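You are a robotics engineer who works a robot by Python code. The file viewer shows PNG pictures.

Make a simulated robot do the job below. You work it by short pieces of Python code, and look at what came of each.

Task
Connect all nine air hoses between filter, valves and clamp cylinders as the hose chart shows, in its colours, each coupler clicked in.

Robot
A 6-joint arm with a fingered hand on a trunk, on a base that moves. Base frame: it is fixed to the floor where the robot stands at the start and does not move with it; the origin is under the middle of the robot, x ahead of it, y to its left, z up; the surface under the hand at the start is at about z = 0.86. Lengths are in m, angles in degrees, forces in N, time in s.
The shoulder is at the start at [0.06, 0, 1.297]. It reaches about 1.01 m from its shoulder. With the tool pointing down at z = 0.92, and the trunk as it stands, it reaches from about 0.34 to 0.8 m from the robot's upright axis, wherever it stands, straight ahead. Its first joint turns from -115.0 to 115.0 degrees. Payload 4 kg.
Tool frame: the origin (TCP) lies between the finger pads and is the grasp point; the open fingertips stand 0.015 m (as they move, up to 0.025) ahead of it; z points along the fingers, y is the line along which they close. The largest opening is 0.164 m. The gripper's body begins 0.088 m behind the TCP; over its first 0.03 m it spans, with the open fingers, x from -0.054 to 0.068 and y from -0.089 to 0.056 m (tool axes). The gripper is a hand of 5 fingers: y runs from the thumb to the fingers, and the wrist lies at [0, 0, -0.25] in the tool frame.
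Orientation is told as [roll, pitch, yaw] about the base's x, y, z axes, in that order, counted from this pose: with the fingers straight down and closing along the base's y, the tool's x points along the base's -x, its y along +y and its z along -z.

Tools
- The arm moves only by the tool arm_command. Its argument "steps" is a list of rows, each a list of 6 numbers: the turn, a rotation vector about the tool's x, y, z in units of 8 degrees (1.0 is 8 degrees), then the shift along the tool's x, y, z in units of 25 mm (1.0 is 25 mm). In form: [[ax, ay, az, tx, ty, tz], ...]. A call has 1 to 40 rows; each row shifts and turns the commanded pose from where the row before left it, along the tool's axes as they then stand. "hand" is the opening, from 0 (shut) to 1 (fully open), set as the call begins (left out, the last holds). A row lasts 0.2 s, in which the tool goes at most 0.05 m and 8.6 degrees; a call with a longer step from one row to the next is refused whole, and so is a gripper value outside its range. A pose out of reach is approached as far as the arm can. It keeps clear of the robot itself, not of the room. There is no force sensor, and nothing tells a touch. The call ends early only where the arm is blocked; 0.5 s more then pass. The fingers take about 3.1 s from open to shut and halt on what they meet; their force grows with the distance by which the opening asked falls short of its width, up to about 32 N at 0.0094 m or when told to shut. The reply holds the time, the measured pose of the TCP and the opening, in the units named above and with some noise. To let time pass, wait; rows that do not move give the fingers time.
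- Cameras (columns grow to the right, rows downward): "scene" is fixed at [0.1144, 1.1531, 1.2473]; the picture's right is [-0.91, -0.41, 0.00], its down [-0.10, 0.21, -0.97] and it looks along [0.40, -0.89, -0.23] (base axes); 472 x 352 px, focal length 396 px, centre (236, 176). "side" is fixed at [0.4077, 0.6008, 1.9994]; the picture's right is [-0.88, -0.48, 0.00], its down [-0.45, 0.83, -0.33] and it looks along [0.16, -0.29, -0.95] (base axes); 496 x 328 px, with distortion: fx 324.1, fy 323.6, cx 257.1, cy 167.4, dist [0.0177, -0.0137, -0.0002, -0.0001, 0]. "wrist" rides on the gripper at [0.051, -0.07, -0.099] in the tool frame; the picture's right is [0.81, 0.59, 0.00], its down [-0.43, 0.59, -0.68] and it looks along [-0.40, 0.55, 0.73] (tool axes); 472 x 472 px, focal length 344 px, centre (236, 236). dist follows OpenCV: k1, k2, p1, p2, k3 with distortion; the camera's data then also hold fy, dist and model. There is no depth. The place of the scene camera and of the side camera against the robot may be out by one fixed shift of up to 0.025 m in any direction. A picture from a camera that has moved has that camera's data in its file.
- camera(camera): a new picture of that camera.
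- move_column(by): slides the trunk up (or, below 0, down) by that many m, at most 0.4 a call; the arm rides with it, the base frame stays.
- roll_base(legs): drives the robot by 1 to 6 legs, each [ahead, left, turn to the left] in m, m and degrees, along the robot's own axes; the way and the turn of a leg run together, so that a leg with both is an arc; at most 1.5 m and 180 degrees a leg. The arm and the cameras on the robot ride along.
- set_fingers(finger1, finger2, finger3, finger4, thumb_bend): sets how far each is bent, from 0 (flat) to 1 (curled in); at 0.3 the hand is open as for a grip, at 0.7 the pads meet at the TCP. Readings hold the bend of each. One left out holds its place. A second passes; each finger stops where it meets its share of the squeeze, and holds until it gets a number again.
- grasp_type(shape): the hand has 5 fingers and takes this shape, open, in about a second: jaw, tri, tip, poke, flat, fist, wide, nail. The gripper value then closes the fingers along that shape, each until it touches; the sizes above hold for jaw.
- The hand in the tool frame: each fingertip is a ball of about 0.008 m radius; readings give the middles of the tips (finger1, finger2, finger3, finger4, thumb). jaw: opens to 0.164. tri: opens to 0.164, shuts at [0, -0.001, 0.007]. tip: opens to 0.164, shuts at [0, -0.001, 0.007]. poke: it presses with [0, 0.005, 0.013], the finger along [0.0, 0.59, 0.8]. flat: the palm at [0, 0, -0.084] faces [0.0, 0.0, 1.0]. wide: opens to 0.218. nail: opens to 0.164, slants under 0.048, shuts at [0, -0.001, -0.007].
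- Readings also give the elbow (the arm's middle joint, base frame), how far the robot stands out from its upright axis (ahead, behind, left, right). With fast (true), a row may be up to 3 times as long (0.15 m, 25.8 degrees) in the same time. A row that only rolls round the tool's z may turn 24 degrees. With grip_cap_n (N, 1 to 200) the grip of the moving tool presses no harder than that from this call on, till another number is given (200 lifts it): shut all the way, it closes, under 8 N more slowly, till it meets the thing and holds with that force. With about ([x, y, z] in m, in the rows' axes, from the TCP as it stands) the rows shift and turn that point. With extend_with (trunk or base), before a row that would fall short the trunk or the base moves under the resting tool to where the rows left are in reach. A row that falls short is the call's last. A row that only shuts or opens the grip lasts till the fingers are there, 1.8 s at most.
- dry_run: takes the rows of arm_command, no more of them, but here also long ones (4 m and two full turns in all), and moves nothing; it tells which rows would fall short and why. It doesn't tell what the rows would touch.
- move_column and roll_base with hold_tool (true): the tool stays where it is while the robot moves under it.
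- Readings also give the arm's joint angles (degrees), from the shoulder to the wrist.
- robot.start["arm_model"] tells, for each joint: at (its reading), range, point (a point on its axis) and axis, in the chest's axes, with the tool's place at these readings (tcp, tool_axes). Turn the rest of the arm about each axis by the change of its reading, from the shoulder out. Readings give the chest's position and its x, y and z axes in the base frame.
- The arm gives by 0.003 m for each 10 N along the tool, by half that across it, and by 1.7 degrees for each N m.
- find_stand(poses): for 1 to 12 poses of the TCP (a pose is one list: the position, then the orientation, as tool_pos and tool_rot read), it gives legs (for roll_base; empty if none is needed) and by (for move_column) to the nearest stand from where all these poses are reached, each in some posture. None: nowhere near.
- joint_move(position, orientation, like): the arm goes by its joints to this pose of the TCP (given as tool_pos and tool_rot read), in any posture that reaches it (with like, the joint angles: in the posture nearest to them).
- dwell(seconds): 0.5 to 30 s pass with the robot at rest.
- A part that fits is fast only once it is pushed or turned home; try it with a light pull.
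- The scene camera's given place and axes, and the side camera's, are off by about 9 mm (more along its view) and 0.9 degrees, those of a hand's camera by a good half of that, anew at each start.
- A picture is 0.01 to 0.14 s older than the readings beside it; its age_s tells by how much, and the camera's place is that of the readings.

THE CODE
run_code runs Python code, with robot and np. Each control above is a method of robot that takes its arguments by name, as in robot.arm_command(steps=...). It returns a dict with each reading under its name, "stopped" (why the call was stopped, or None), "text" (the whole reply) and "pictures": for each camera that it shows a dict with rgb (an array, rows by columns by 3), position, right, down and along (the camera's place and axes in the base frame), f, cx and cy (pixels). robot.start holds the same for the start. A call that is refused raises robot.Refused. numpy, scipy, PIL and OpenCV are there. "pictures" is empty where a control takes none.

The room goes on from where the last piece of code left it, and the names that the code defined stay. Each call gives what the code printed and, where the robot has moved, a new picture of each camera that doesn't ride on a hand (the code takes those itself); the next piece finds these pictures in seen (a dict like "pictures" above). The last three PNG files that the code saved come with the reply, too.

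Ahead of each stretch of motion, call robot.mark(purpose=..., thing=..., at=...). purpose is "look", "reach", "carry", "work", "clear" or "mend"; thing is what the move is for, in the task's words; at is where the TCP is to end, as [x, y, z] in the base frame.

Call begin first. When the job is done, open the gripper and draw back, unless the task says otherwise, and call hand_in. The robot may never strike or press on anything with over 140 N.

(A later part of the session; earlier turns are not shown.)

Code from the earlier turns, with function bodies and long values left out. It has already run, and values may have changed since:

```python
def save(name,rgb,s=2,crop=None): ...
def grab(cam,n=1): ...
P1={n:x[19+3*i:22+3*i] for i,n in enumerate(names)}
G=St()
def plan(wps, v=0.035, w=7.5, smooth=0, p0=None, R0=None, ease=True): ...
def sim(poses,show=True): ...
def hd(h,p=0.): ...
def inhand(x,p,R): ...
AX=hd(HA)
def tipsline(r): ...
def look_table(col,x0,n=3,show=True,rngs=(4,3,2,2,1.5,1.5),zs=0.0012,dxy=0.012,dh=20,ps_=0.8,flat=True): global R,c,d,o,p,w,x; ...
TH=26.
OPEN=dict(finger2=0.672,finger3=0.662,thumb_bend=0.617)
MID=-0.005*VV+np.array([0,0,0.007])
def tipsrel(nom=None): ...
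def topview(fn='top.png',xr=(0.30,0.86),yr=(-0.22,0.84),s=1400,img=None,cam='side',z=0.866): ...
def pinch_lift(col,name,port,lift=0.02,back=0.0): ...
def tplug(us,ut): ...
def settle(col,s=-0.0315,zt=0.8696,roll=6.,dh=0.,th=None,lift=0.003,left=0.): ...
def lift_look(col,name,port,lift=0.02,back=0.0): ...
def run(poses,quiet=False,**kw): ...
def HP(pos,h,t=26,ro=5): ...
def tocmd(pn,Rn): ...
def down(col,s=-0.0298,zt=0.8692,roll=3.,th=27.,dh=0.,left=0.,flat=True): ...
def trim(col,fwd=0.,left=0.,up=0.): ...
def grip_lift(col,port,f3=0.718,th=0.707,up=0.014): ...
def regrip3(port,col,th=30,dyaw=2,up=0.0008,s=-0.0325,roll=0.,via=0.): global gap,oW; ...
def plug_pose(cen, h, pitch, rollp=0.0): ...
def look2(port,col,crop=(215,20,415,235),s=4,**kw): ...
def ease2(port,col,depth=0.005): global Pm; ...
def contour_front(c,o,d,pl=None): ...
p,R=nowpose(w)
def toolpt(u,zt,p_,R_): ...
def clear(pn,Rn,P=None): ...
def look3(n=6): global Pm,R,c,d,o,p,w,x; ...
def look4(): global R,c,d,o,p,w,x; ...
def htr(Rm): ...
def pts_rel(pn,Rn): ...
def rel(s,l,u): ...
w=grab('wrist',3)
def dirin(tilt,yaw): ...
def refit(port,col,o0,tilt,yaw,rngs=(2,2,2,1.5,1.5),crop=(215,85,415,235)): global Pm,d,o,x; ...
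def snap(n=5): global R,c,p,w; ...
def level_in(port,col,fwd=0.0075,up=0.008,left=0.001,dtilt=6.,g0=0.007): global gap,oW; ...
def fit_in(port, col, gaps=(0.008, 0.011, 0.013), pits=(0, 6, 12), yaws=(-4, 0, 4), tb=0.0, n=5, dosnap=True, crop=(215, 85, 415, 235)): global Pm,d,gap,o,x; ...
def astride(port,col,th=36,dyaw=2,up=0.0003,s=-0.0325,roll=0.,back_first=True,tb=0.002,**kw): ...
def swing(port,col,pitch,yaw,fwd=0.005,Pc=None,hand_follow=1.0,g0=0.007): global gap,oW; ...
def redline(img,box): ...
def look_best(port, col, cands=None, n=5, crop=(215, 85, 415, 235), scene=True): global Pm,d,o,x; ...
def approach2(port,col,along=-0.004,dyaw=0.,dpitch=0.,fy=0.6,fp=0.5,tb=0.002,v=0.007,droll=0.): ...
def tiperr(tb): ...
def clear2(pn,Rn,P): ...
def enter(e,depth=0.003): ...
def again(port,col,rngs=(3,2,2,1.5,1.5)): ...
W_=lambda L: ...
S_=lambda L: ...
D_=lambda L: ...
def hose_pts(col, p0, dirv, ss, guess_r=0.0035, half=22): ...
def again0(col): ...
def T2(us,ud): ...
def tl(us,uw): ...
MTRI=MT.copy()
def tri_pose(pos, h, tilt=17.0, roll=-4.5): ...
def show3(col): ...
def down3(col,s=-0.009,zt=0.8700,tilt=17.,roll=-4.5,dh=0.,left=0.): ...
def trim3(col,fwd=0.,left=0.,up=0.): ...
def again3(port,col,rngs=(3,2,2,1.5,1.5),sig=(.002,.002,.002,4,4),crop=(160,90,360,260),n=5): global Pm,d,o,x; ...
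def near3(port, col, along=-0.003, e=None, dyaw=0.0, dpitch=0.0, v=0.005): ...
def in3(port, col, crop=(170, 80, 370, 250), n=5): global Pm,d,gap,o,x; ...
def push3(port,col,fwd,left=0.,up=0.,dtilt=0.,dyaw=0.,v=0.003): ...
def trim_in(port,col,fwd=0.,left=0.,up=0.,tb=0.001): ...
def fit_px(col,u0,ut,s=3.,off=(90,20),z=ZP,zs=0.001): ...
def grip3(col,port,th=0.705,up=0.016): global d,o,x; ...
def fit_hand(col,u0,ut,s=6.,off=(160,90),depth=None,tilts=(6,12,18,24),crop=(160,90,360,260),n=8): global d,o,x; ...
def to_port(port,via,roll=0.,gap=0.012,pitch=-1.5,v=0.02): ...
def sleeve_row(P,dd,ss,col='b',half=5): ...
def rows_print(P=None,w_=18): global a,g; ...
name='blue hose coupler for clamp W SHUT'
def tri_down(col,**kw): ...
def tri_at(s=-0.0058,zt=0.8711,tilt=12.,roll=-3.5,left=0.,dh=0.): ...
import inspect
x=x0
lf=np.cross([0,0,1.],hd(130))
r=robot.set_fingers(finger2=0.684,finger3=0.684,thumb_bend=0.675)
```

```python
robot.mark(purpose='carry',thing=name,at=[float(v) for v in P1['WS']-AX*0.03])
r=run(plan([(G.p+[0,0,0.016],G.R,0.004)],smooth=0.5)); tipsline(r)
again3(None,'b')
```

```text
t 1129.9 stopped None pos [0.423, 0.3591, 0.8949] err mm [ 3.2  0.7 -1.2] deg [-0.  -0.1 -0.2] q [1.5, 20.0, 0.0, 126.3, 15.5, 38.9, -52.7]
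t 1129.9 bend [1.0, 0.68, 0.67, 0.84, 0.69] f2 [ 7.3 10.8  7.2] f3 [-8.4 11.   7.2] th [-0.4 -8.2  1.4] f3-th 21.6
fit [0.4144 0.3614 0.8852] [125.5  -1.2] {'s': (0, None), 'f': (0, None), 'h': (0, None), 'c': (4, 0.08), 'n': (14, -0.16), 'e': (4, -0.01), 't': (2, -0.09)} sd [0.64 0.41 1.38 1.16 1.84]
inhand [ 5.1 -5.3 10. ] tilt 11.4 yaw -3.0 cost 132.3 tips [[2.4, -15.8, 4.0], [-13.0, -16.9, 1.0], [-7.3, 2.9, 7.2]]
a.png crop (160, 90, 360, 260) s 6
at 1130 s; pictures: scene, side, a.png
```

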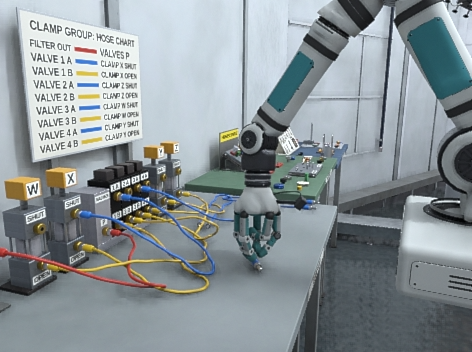

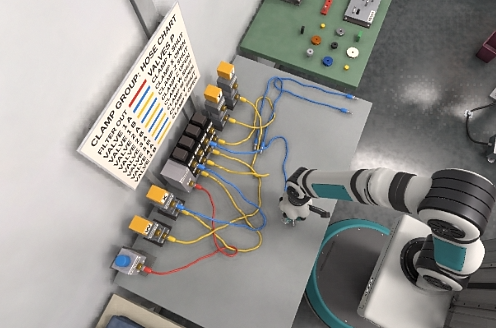

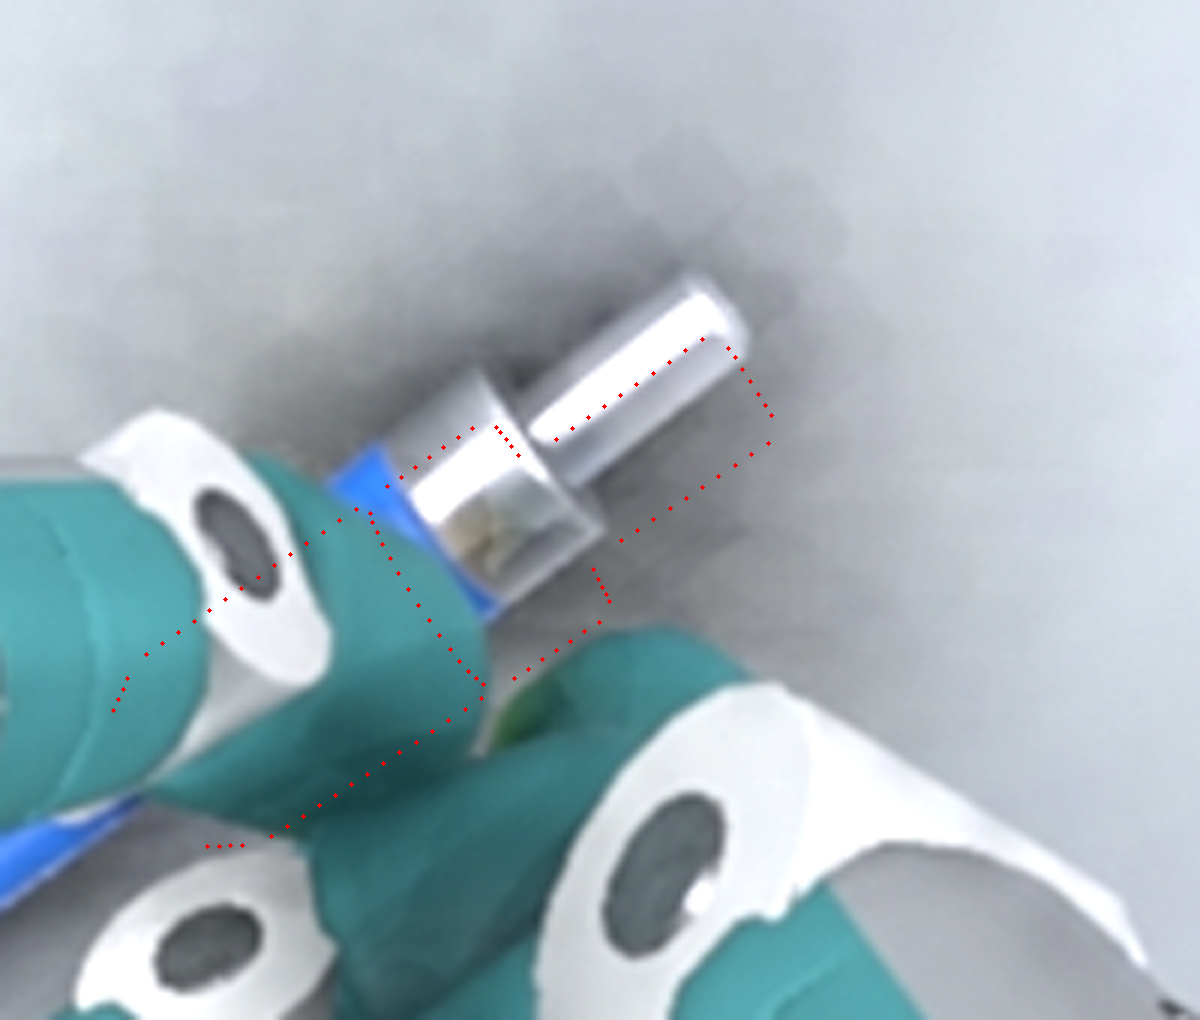

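```python
x0=np.array([0.4143,0.361,0.8689,126,0]); look_table('b',x0,dxy=0.010,dh=12,zs=0.002,ps_=2); print(tipsrel().round(1).tolist())
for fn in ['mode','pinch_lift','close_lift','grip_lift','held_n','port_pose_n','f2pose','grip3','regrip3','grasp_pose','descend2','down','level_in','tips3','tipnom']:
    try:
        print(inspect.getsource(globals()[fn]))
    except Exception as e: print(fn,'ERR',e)
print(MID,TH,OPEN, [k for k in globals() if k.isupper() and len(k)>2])
import linecache
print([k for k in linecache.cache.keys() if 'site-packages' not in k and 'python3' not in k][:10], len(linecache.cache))
```

```text
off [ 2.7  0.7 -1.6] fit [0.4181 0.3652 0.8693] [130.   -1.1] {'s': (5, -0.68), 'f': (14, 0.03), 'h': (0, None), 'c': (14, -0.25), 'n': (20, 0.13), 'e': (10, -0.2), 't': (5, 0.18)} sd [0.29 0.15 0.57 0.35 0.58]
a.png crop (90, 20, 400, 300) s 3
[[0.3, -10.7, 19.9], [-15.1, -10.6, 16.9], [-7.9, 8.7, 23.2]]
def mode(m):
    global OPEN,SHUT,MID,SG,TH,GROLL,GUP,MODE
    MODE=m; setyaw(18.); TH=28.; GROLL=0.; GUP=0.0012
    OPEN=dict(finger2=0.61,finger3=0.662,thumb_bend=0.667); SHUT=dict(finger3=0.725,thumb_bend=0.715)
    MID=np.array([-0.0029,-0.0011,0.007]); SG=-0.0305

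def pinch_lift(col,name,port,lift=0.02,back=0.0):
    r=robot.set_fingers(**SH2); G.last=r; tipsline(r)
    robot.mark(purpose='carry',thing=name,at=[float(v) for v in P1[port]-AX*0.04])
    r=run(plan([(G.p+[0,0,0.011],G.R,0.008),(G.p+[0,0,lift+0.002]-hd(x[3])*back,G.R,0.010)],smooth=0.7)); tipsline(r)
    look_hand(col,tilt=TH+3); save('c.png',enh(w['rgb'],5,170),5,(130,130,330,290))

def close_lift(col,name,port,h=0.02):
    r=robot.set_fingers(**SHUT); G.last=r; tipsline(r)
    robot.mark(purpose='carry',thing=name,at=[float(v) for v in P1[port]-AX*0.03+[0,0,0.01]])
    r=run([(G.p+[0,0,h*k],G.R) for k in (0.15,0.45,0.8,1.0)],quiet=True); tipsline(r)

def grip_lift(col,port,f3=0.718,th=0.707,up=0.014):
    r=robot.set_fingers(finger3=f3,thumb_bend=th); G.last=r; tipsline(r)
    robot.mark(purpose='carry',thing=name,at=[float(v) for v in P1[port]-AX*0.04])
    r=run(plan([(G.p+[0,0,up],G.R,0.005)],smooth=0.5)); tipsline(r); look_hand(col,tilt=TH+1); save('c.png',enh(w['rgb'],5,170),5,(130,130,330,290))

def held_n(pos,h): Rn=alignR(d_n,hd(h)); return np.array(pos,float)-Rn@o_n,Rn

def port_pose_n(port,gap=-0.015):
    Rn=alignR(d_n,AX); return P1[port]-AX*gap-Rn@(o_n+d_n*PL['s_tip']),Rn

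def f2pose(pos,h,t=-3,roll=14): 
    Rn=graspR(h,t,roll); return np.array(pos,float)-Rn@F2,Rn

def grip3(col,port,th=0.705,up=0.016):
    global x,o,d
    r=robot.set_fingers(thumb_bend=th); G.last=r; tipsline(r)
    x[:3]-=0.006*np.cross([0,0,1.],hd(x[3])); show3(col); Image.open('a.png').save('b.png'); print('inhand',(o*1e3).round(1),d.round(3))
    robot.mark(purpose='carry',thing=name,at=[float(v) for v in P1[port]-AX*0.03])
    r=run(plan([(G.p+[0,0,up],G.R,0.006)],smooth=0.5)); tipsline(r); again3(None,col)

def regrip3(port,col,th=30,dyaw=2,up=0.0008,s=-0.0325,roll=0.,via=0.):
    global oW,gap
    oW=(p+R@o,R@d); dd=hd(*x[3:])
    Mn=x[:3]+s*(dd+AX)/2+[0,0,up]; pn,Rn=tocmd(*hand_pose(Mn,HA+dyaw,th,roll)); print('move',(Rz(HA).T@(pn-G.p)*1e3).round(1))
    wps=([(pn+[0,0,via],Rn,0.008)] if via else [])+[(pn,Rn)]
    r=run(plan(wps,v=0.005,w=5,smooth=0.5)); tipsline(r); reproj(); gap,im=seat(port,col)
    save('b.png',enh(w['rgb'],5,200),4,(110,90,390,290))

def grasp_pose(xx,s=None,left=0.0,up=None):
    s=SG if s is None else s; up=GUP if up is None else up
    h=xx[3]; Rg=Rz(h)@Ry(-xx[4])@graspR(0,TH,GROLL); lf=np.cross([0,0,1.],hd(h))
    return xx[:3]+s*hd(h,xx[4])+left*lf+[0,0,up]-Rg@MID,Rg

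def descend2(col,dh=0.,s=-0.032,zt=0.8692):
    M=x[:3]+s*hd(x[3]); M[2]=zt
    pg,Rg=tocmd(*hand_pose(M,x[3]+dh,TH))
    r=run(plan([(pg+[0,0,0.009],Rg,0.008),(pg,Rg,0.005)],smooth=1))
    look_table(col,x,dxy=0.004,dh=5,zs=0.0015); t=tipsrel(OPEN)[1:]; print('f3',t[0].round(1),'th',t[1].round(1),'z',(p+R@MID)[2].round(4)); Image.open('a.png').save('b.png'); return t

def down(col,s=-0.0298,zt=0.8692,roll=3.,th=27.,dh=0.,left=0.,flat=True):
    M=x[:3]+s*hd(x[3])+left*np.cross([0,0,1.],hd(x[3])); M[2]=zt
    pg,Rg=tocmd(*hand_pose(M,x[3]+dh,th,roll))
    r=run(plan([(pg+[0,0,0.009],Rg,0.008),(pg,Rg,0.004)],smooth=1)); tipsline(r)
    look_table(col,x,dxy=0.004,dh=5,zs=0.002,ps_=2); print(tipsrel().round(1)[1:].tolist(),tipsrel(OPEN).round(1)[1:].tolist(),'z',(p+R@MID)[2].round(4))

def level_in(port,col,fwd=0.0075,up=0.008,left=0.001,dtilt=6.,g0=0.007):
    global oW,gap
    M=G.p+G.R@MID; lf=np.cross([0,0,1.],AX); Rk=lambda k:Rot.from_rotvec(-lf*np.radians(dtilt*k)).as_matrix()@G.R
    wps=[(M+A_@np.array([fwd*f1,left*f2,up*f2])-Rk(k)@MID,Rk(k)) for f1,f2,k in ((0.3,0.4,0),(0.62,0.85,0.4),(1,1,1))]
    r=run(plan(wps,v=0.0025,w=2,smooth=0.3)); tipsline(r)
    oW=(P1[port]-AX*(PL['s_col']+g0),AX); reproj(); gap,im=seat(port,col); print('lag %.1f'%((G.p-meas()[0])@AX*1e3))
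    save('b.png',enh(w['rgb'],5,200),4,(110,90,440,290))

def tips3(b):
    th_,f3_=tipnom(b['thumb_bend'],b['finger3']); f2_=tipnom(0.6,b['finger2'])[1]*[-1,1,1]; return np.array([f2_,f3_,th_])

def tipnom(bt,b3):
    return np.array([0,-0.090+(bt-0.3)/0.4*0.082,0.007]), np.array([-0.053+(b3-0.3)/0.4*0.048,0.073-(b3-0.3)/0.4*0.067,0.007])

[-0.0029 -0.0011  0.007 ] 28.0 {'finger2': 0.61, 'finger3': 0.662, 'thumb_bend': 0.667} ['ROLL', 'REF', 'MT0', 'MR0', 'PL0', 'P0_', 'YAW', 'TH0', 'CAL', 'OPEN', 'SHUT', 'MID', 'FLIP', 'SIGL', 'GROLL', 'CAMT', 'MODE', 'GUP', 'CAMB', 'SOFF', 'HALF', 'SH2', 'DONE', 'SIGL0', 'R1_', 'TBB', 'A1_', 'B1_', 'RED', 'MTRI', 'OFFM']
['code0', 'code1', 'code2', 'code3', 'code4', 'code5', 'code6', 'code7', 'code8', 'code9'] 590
at 1130 s; pictures: a.png
```

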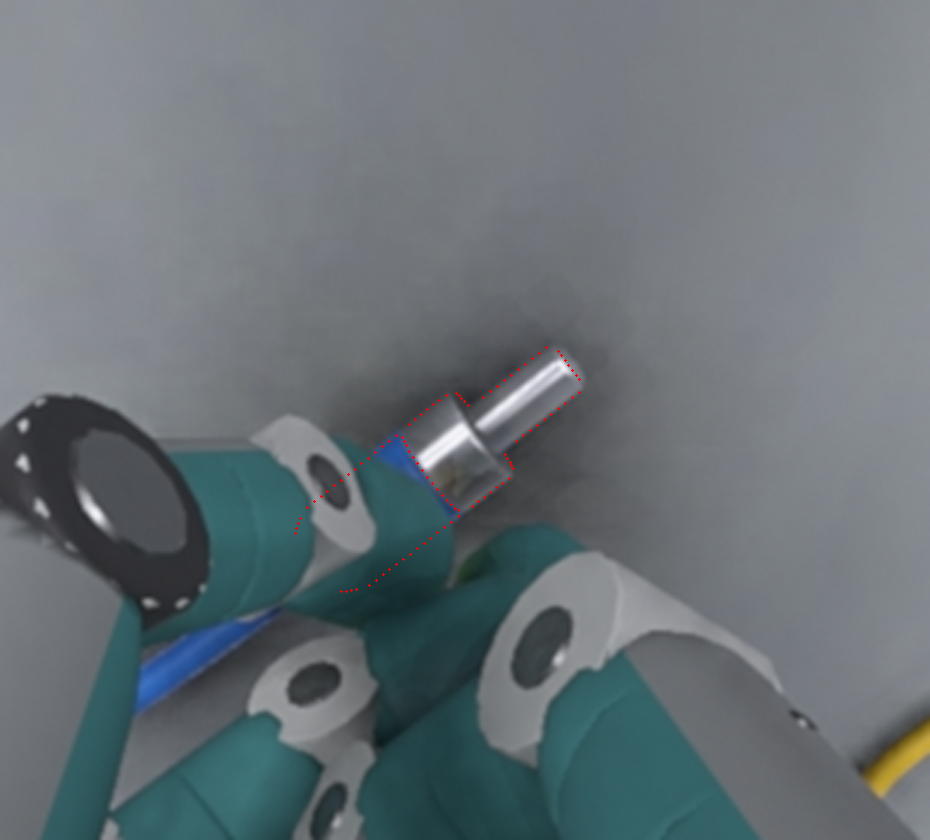

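```python
keys=sorted([k for k in linecache.cache if k.startswith('code') and k[4:].isdigit()],key=lambda k:int(k[4:]))
print(len(keys),keys[-1])
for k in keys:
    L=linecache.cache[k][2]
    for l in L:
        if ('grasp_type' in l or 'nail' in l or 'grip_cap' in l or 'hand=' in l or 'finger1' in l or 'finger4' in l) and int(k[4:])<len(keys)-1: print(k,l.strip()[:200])
```

```text
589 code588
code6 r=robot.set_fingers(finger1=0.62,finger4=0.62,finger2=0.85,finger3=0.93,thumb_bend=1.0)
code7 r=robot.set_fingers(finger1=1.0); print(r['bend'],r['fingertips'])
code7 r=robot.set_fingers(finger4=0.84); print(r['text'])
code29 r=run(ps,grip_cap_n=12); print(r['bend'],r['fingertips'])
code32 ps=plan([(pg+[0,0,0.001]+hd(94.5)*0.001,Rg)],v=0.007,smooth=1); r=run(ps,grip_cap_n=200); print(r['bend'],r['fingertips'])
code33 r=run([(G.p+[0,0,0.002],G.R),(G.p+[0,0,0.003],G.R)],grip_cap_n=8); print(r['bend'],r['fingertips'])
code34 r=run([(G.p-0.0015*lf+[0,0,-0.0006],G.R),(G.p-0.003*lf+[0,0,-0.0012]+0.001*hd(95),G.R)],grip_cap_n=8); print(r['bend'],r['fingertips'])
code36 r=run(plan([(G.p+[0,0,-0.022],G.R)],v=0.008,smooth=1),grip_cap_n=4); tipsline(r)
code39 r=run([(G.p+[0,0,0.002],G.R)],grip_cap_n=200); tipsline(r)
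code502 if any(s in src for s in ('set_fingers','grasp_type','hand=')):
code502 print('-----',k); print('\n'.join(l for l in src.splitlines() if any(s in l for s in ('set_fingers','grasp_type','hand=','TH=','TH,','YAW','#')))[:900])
at 1130 s; pictures: none, as the robot has not moved
```

```python
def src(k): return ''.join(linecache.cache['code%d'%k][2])
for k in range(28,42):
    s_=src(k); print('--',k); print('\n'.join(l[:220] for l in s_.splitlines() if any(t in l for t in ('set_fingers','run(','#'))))
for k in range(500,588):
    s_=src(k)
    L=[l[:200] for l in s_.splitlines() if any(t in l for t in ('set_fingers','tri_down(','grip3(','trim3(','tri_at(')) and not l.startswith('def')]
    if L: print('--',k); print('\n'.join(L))
```

```text
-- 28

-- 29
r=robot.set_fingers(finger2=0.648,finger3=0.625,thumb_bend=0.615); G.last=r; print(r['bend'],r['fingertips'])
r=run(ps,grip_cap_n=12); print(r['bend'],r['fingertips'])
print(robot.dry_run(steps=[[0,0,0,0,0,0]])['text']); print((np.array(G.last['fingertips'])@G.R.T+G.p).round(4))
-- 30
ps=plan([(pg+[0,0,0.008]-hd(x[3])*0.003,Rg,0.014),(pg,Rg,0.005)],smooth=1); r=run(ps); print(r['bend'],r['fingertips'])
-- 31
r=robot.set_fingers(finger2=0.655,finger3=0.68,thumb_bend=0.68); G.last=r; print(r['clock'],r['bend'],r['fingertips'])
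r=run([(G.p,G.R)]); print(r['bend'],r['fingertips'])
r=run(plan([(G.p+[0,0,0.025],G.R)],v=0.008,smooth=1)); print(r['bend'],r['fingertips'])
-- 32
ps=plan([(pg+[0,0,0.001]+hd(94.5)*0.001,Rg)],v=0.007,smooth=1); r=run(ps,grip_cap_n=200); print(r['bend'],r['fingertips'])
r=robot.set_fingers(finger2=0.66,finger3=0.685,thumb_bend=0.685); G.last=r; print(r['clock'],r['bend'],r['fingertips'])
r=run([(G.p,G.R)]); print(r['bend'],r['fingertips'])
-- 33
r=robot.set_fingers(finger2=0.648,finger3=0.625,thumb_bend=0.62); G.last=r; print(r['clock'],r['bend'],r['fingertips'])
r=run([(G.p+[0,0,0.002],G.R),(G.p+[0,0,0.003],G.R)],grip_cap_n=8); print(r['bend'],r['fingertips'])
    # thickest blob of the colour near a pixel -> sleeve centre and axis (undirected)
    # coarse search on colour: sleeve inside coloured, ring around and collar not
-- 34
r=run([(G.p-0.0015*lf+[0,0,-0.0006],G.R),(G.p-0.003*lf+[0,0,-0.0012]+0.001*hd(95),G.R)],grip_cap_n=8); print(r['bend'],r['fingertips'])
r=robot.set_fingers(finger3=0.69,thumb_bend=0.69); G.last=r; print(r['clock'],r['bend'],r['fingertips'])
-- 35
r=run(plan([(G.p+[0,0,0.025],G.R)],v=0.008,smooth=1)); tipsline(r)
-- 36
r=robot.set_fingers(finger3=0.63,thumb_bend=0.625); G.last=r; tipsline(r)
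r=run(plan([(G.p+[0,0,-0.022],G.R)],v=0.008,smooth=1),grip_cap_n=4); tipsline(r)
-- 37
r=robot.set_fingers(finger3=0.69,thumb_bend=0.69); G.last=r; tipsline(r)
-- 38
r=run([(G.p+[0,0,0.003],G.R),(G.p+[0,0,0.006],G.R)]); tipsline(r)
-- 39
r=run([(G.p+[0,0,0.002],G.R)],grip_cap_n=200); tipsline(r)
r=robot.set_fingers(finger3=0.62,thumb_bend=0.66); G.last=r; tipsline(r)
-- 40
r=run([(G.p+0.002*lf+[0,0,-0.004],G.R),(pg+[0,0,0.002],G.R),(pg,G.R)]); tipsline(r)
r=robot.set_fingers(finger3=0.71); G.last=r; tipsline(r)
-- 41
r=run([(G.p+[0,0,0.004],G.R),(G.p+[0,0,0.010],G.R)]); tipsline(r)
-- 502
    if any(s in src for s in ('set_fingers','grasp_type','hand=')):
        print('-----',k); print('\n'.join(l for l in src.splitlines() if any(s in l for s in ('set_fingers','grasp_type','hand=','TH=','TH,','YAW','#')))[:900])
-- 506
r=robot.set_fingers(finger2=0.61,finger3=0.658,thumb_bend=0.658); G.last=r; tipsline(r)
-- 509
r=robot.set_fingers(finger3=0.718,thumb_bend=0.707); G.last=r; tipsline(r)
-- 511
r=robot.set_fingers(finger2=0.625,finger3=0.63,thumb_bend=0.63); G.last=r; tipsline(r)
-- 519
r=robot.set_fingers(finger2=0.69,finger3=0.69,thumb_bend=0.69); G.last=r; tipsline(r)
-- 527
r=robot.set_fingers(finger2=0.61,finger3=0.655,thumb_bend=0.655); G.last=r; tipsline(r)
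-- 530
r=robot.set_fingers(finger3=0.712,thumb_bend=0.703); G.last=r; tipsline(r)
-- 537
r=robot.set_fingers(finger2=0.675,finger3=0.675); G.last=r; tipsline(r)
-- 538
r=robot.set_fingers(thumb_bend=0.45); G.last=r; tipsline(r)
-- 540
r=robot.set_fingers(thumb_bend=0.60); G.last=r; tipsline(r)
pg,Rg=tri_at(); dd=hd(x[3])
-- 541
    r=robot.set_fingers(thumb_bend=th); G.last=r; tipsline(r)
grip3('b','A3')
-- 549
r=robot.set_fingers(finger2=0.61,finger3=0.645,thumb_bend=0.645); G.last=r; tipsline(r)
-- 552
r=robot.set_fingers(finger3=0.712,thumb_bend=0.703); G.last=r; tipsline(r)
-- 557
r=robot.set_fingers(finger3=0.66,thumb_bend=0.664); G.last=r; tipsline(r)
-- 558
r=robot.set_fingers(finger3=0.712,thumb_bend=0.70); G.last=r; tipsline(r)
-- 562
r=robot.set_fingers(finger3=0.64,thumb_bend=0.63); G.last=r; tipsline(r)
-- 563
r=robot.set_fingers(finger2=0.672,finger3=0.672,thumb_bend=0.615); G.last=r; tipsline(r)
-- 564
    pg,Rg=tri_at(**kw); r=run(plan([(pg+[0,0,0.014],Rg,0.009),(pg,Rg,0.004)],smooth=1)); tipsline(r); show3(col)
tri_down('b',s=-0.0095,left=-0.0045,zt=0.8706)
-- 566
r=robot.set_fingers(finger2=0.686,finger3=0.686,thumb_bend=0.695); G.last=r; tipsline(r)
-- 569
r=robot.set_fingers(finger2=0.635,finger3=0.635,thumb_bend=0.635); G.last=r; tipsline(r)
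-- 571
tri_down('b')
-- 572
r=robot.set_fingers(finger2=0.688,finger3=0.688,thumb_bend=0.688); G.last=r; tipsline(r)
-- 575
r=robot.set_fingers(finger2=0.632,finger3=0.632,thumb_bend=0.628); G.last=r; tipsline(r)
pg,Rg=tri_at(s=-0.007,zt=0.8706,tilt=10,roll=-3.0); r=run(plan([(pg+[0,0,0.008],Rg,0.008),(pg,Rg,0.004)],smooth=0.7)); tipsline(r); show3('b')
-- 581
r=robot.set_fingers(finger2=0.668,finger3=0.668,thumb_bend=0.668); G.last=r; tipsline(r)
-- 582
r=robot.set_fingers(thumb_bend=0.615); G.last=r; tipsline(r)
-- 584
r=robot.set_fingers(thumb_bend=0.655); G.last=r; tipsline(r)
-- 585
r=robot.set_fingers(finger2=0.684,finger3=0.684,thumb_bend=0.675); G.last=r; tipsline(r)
at 1130 s; pictures: none, as the robot has not moved
```

```python
robot.mark(purpose='mend',thing=name,at=[float(v) for v in x[:3]+[0,0,0.009]])
r=robot.set_fingers(finger2=0.658,finger3=0.658,thumb_bend=0.628); G.last=r; tipsline(r)
T=np.array(r['fingertips']); ymid=((T[1,1]+T[2,1])/2+T[4,1])/2; print('ymid',ymid)
pg,Rg=tri_at(s=-0.0062,zt=0.8724,tilt=8,roll=-2.0,left=-(MTRI[1]-ymid))
r=run(plan([(pg+[0,0,0.007],Rg,0.007),(pg,Rg,0.004)],smooth=0.7),grip_cap_n=5); tipsline(r); show3('b')
```

```text
t 1131.0 bend [1.0, 0.65, 0.65, 0.84, 0.62] f2 [11.6 14.9  6.6] f3 [-11.8  15.2   7.1] th [ -0.3 -24.1   5.5] f3-th 41.0
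ymid -0.0045249999999999995
t 1132.1 stopped None pos [0.4261, 0.363, 0.8801] err mm [ 3.   0.5 -0.8] deg [ 0.1 -0.3 -0.1] q [-0.4, 21.9, 0.0, 126.2, 13.0, 35.9, -50.3]
t 1132.1 bend [1.0, 0.65, 0.65, 0.84, 0.62] f2 [11.6 14.9  6.6] f3 [-11.8  15.2   7.1] th [ -0.3 -24.1   5.5] f3-th 41.0
off [ 2.7  1.  -1.6] fit [0.4182 0.365  0.8696] [130.1  -0.3] {'s': (21, -0.02), 'f': (15, -0.04), 'h': (8, 0.0), 'c': (14, -0.43), 'n': (18, -0.03), 'e': (10, -0.06), 't': (6, 1.02)} sd [0.17 0.05 0.28 0.19 0.3 ]
a.png crop (90, 20, 400, 300) s 3
f2,f3,th (s,left,up) [[6.2, -20.0, 5.4], [-16.8, -20.3, 1.6], [-5.5, 19.0, 3.3]] z 0.8723 tips z [0.8749 0.8712 0.8729]
at 1132 s; pictures: scene, side, a.png
```

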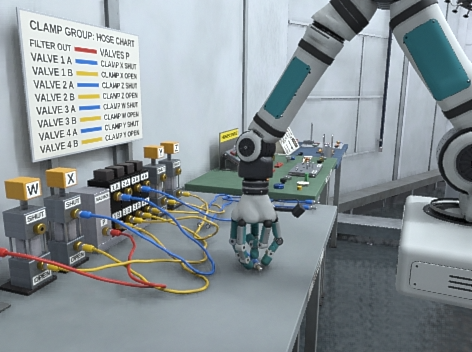

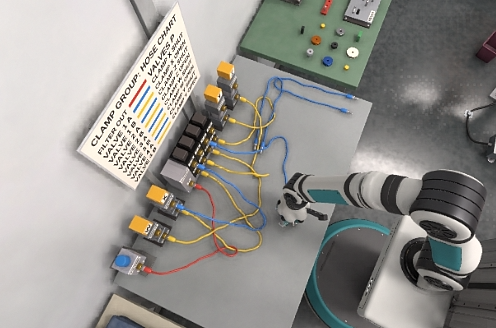

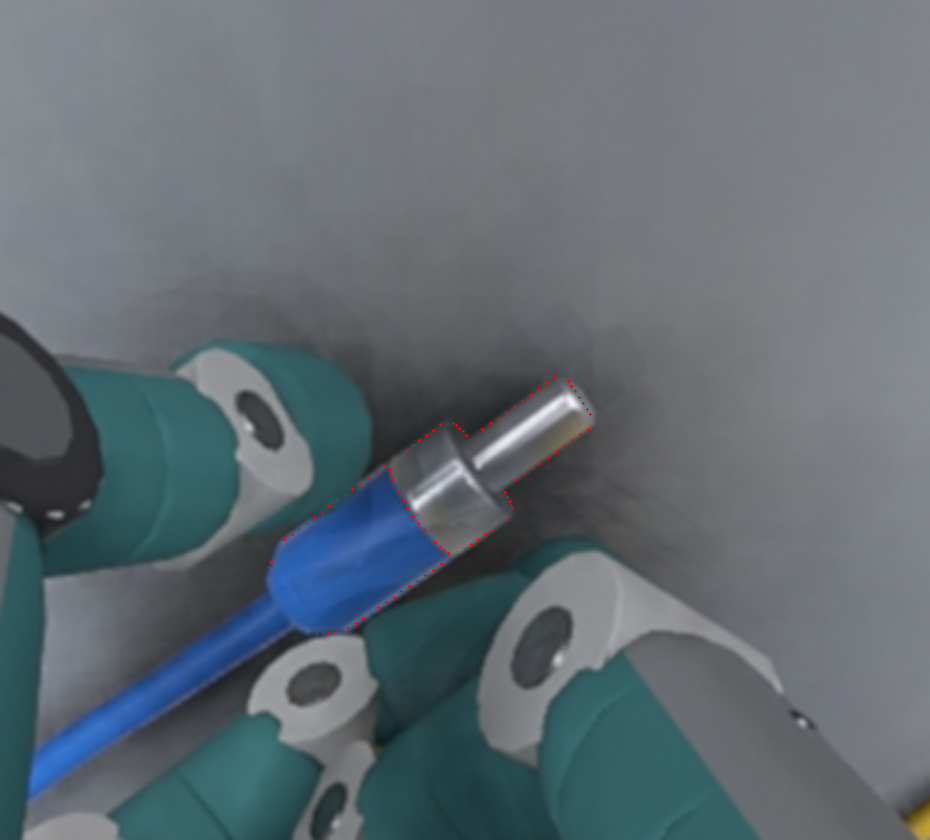

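```python
r=robot.set_fingers(finger2=0.70,finger3=0.70,thumb_bend=0.69); G.last=r; tipsline(r)
show3('b')
```

```text
t 1133.4 bend [1.0, 0.67, 0.67, 0.84, 0.7] f2 [ 7.8 11.7  6.4] f3 [-7.5 10.2  6.4] th [  0.2 -21.6   9.5] f3-th 32.9
off [ 2.6  0.8 -1.2] fit [0.4179 0.3649 0.87  ] [130.   -0.5] {'s': (17, -0.1), 'f': (15, -0.02), 'h': (8, 0.09), 'c': (14, -0.46), 'n': (19, 0.1), 'e': (10, 0.01), 't': (3, 1.13)} sd [0.18 0.06 0.29 0.19 0.3 ]
a.png crop (90, 20, 400, 300) s 3
f2,f3,th (s,left,up) [[2.4, -16.8, 4.9], [-12.7, -15.3, 2.6], [-4.6, 16.4, -0.5]] z 0.8727 tips z [0.8749 0.8727 0.8695]
at 1133 s; pictures: scene, side, a.png
```

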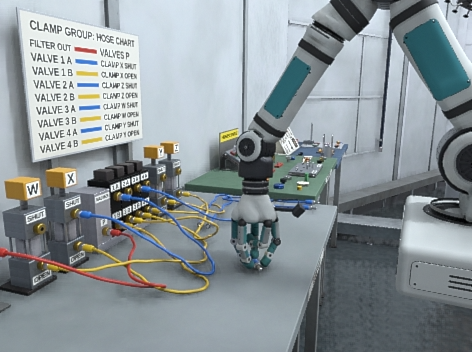

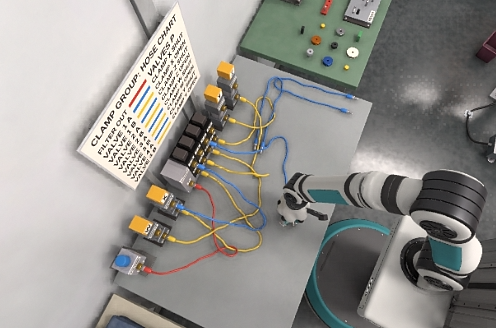

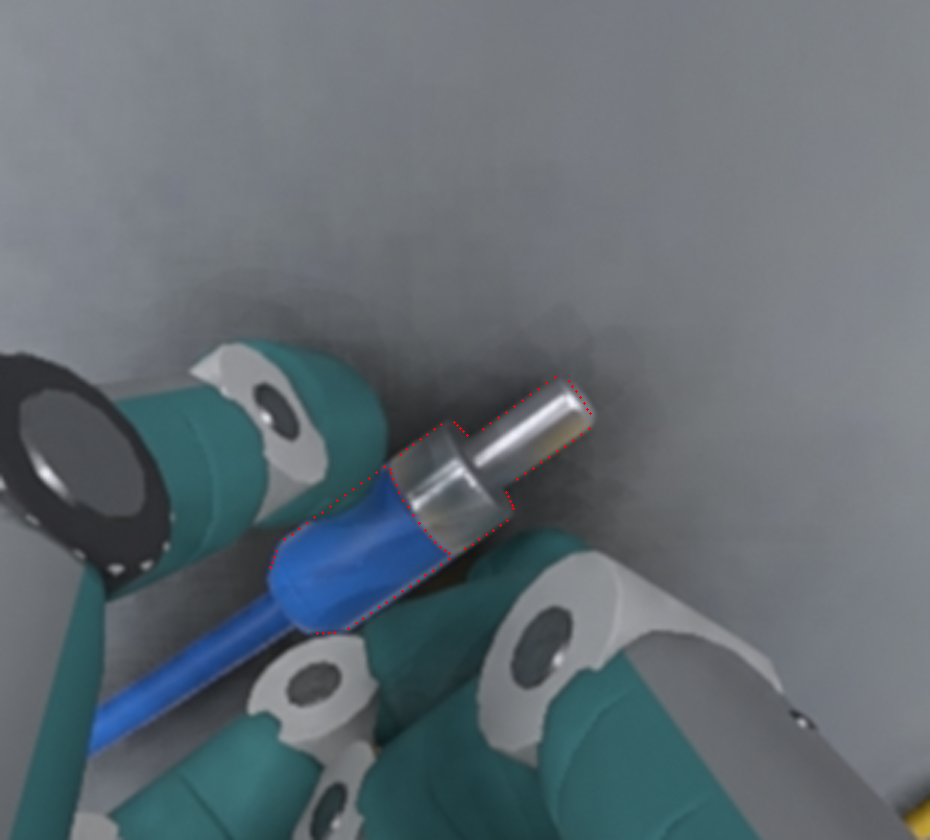

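```python
r=run(plan([(G.p-[0,0,0.003],G.R,0.0015)])); tipsline(r); show3('b')
```

```text
t 1134.3 stopped None pos [0.4252, 0.3611, 0.8799] err mm [ 2.1 -1.4  2. ] deg [ 0.  -0.3 -0.1] q [-0.4, 22.2, 0.0, 126.0, 13.0, 35.8, -50.4]
t 1134.3 bend [1.0, 0.66, 0.66, 0.84, 0.7] f2 [ 8.  11.4  9.4] f3 [-7.8 11.6  9. ] th [  0.  -13.7   8. ] f3-th 26.5
off [ 2.9 -0.1  1. ] fit [0.4208 0.3673 0.8685] [131.8   6.2] {'s': (2, -0.59), 'f': (10, 0.29), 'h': (5, 0.18), 'c': (14, -0.16), 'n': (20, 0.17), 'e': (5, 0.14), 't': (7, -0.09)} sd [0.2  0.11 0.31 0.51 0.5 ]
a.png crop (90, 20, 400, 300) s 3
f2,f3,th (s,left,up) [[2.0, -12.5, 2.5], [-13.8, -12.3, 2.4], [-5.3, 12.8, 2.6]] z 0.8719 tips z [0.8711 0.8694 0.8704]
at 1134 s; pictures: scene, side, a.png
```

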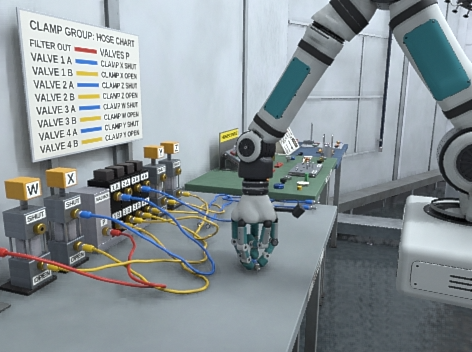

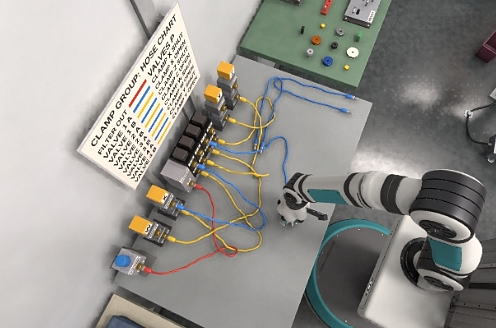

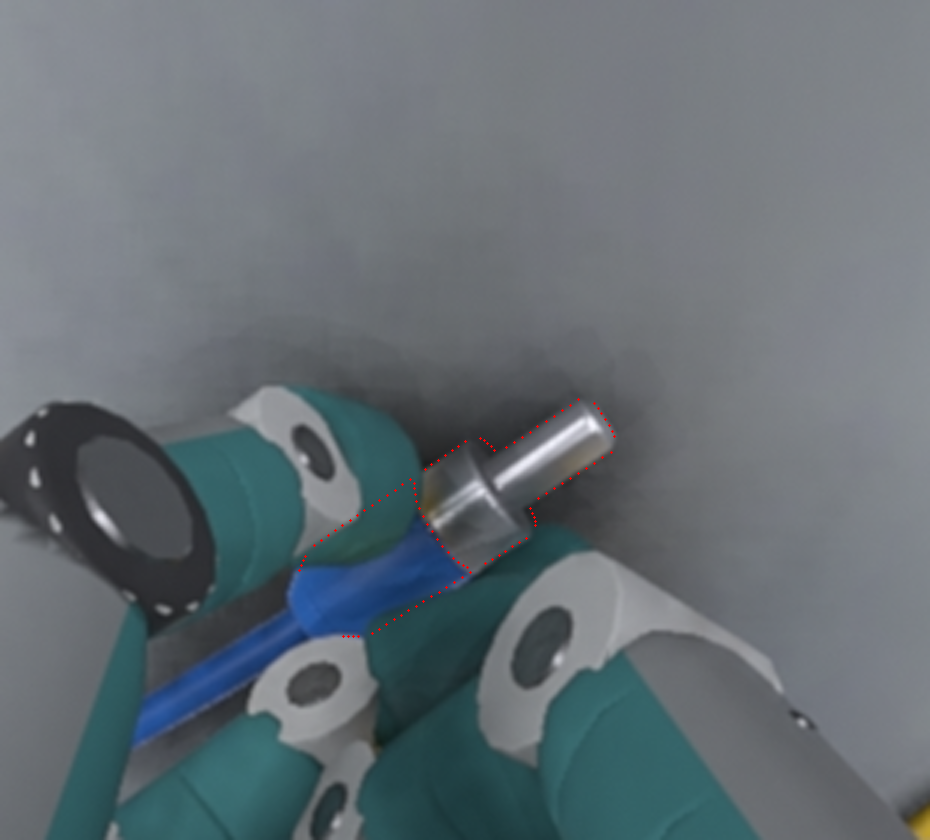

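```python
robot.mark(purpose='carry',thing=name,at=[float(v) for v in P1['WS']-AX*0.03])
x[4]=0; o,d=inhand(x,p,R)
r=run(plan([(G.p+[0,0,0.019],G.R,0.006)],smooth=0.5)); tipsline(r)
again3(None,'b')
```

```text
t 1135.6 stopped None pos [0.4269, 0.3621, 0.8955] err mm [ 3.8 -0.4 -1.4] deg [ 0.2 -0.3 -0.2] q [-0.4, 19.7, 0.0, 126.1, 12.4, 38.0, -49.6]
t 1135.6 bend [1.0, 0.65, 0.65, 0.84, 0.7] f2 [ 7.8 13.4  9. ] f3 [-7.9 13.1  8.2] th [ -0.1 -12.7   9. ] f3-th 27.0
fit [0.4227 0.3685 0.8834] [128.7   0.7] {'s': (4, -0.8), 'f': (9, -0.04), 'h': (0, None), 'c': (14, -0.11), 'n': (20, -0.13), 'e': (10, -0.18), 't': (6, 0.57)} sd [0.33 0.13 0.59 0.39 0.57]
inhand [ 4.5 -0.1 12.5] tilt 7.4 yaw -1.1 cost 79.8 tips [[3.1, -13.3, 4.4], [-12.6, -13.3, 3.2], [-5.3, 12.6, 2.4]]
a.png crop (160, 90, 360, 260) s 6
at 1136 s; pictures: scene, side, a.png
```

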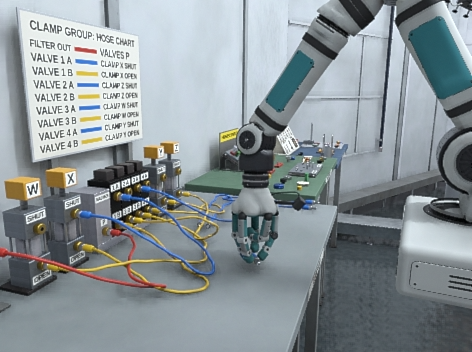

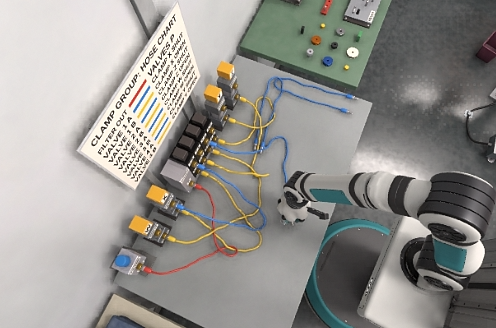

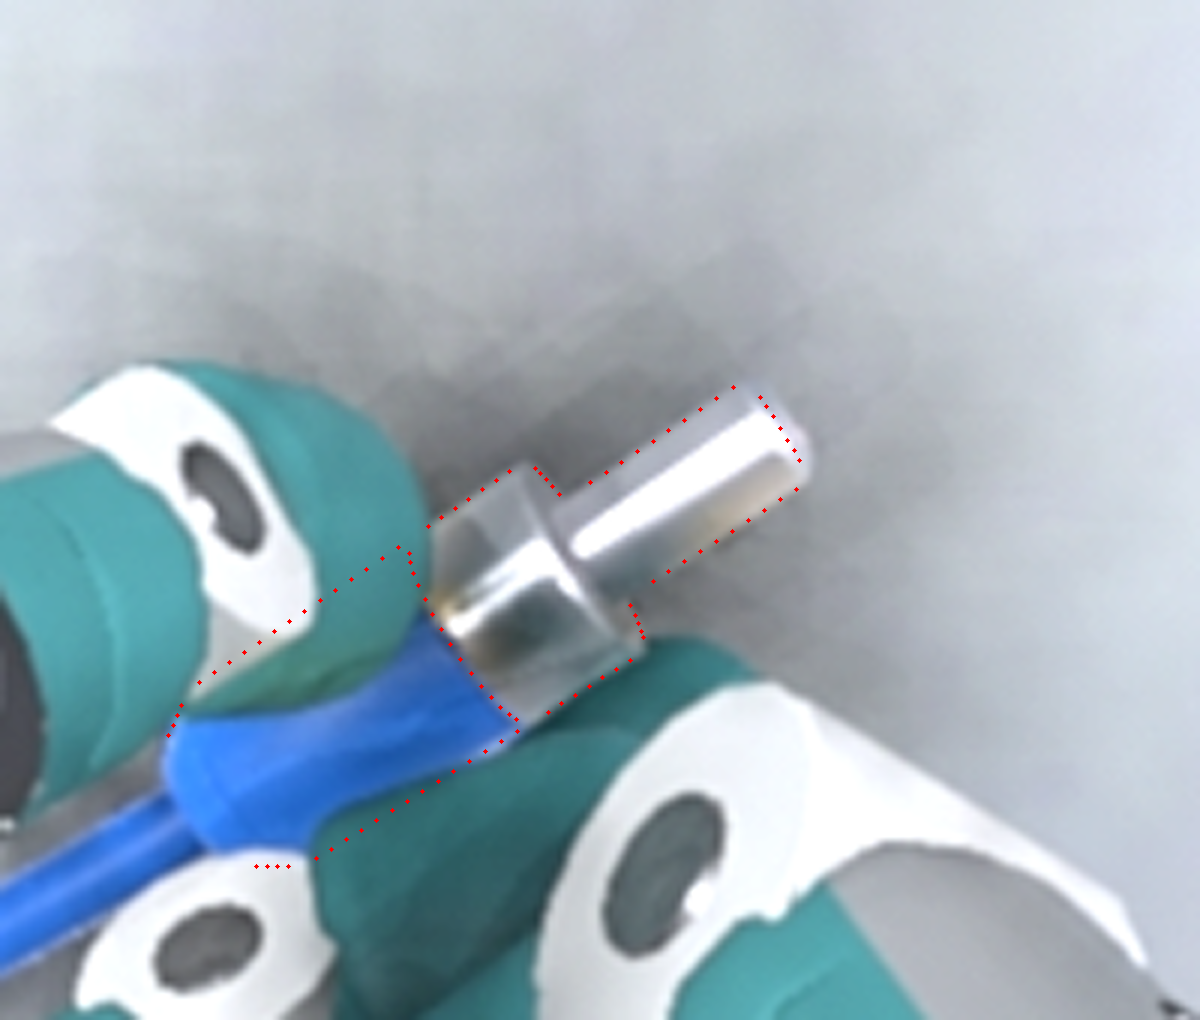

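```python
w0=w['rgb'].copy(); o0=o.copy(); d0=d.copy()
im=topview(xr=(0.33,0.86),yr=(-0.22,0.80),s=1300); a=grab('scene',6); save('b.png',a['rgb'],4,(0,150,330,320))
```

```text
at 1136 s; pictures: top.png, b.png
```

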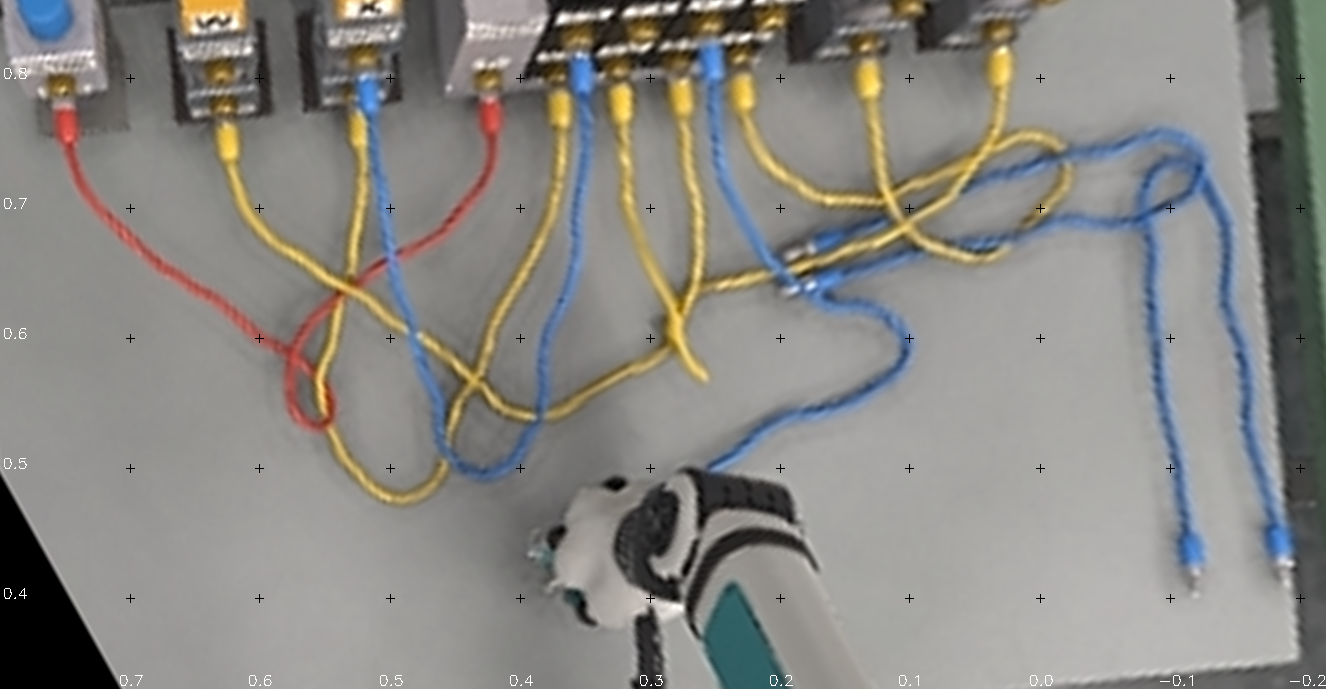

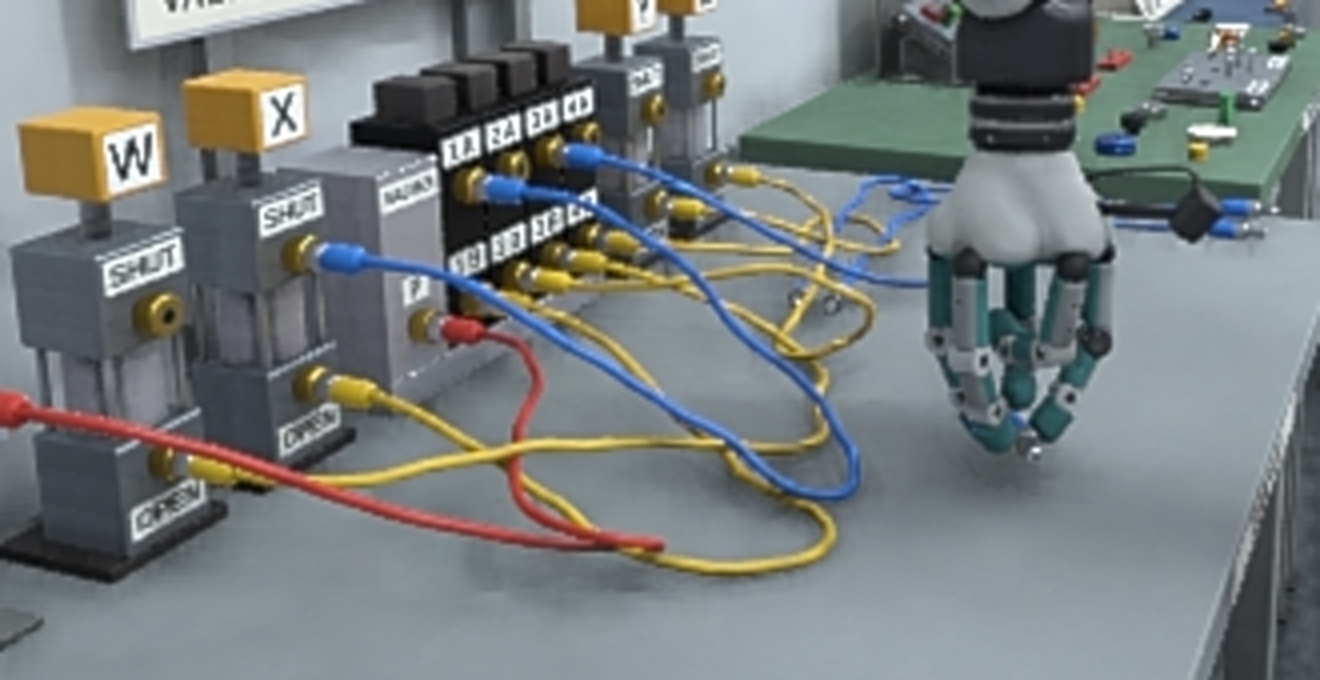

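```python
wps=[plug_pose([0.418,0.385,0.925],128,4),plug_pose([0.408,0.44,0.975],125,9),plug_pose([0.405,0.52,1.01],116,10)]
ps=plan(wps,v=0.018,w=4,smooth=1.5); sim(ps)
r=run(ps); tipsline(r); again3(None,'b',rngs=(5,3,2,2,1.5))
a=grab('scene',6); save('b.png',a['rgb'],4,(0,130,330,320)); im=topview(xr=(0.33,0.86),yr=(-0.05,0.80),s=1300)
```

```text
rows 13 min [-16.   8.   0. 121.  12.  40. -49.] max [ -1.  19.   0. 126.  22.  54. -24.] end [-16.   8.   0. 121.  22.  54. -24.] err 0.0 maxstep 3.7
t 1138.5 stopped None pos [0.4101, 0.5136, 1.0183] err mm [ 1.8  0.9 -2.3] deg [ 0.  -0.1 -0.2] q [-15.5, 7.9, 0.0, 121.0, 21.9, 54.0, -24.7]
t 1138.5 bend [1.0, 0.65, 0.65, 0.84, 0.7] f2 [ 7.8 13.4  9. ] f3 [-7.9 13.1  8.2] th [ -0.1 -12.7   9. ] f3-th 27.0
fit [0.4093 0.5223 1.004 ] [116.7  13. ] {'s': (3, -0.7), 'f': (10, 0.01), 'h': (5, 0.25), 'c': (14, -0.16), 'n': (20, 0.29), 'e': (10, 0.22), 't': (7, -0.46)} sd [0.22 0.1  0.36 0.39 0.4 ]
inhand [ 3.5  1.7 15.6] tilt 4.4 yaw -0.4 cost 74.4 tips [[3.9, -11.4, 7.4], [-11.8, -11.2, 7.0], [-4.2, 14.6, 5.7]]
a.png crop (160, 90, 360, 260) s 6
at 1138 s; pictures: scene, side, a.png, b.png, top.png
```

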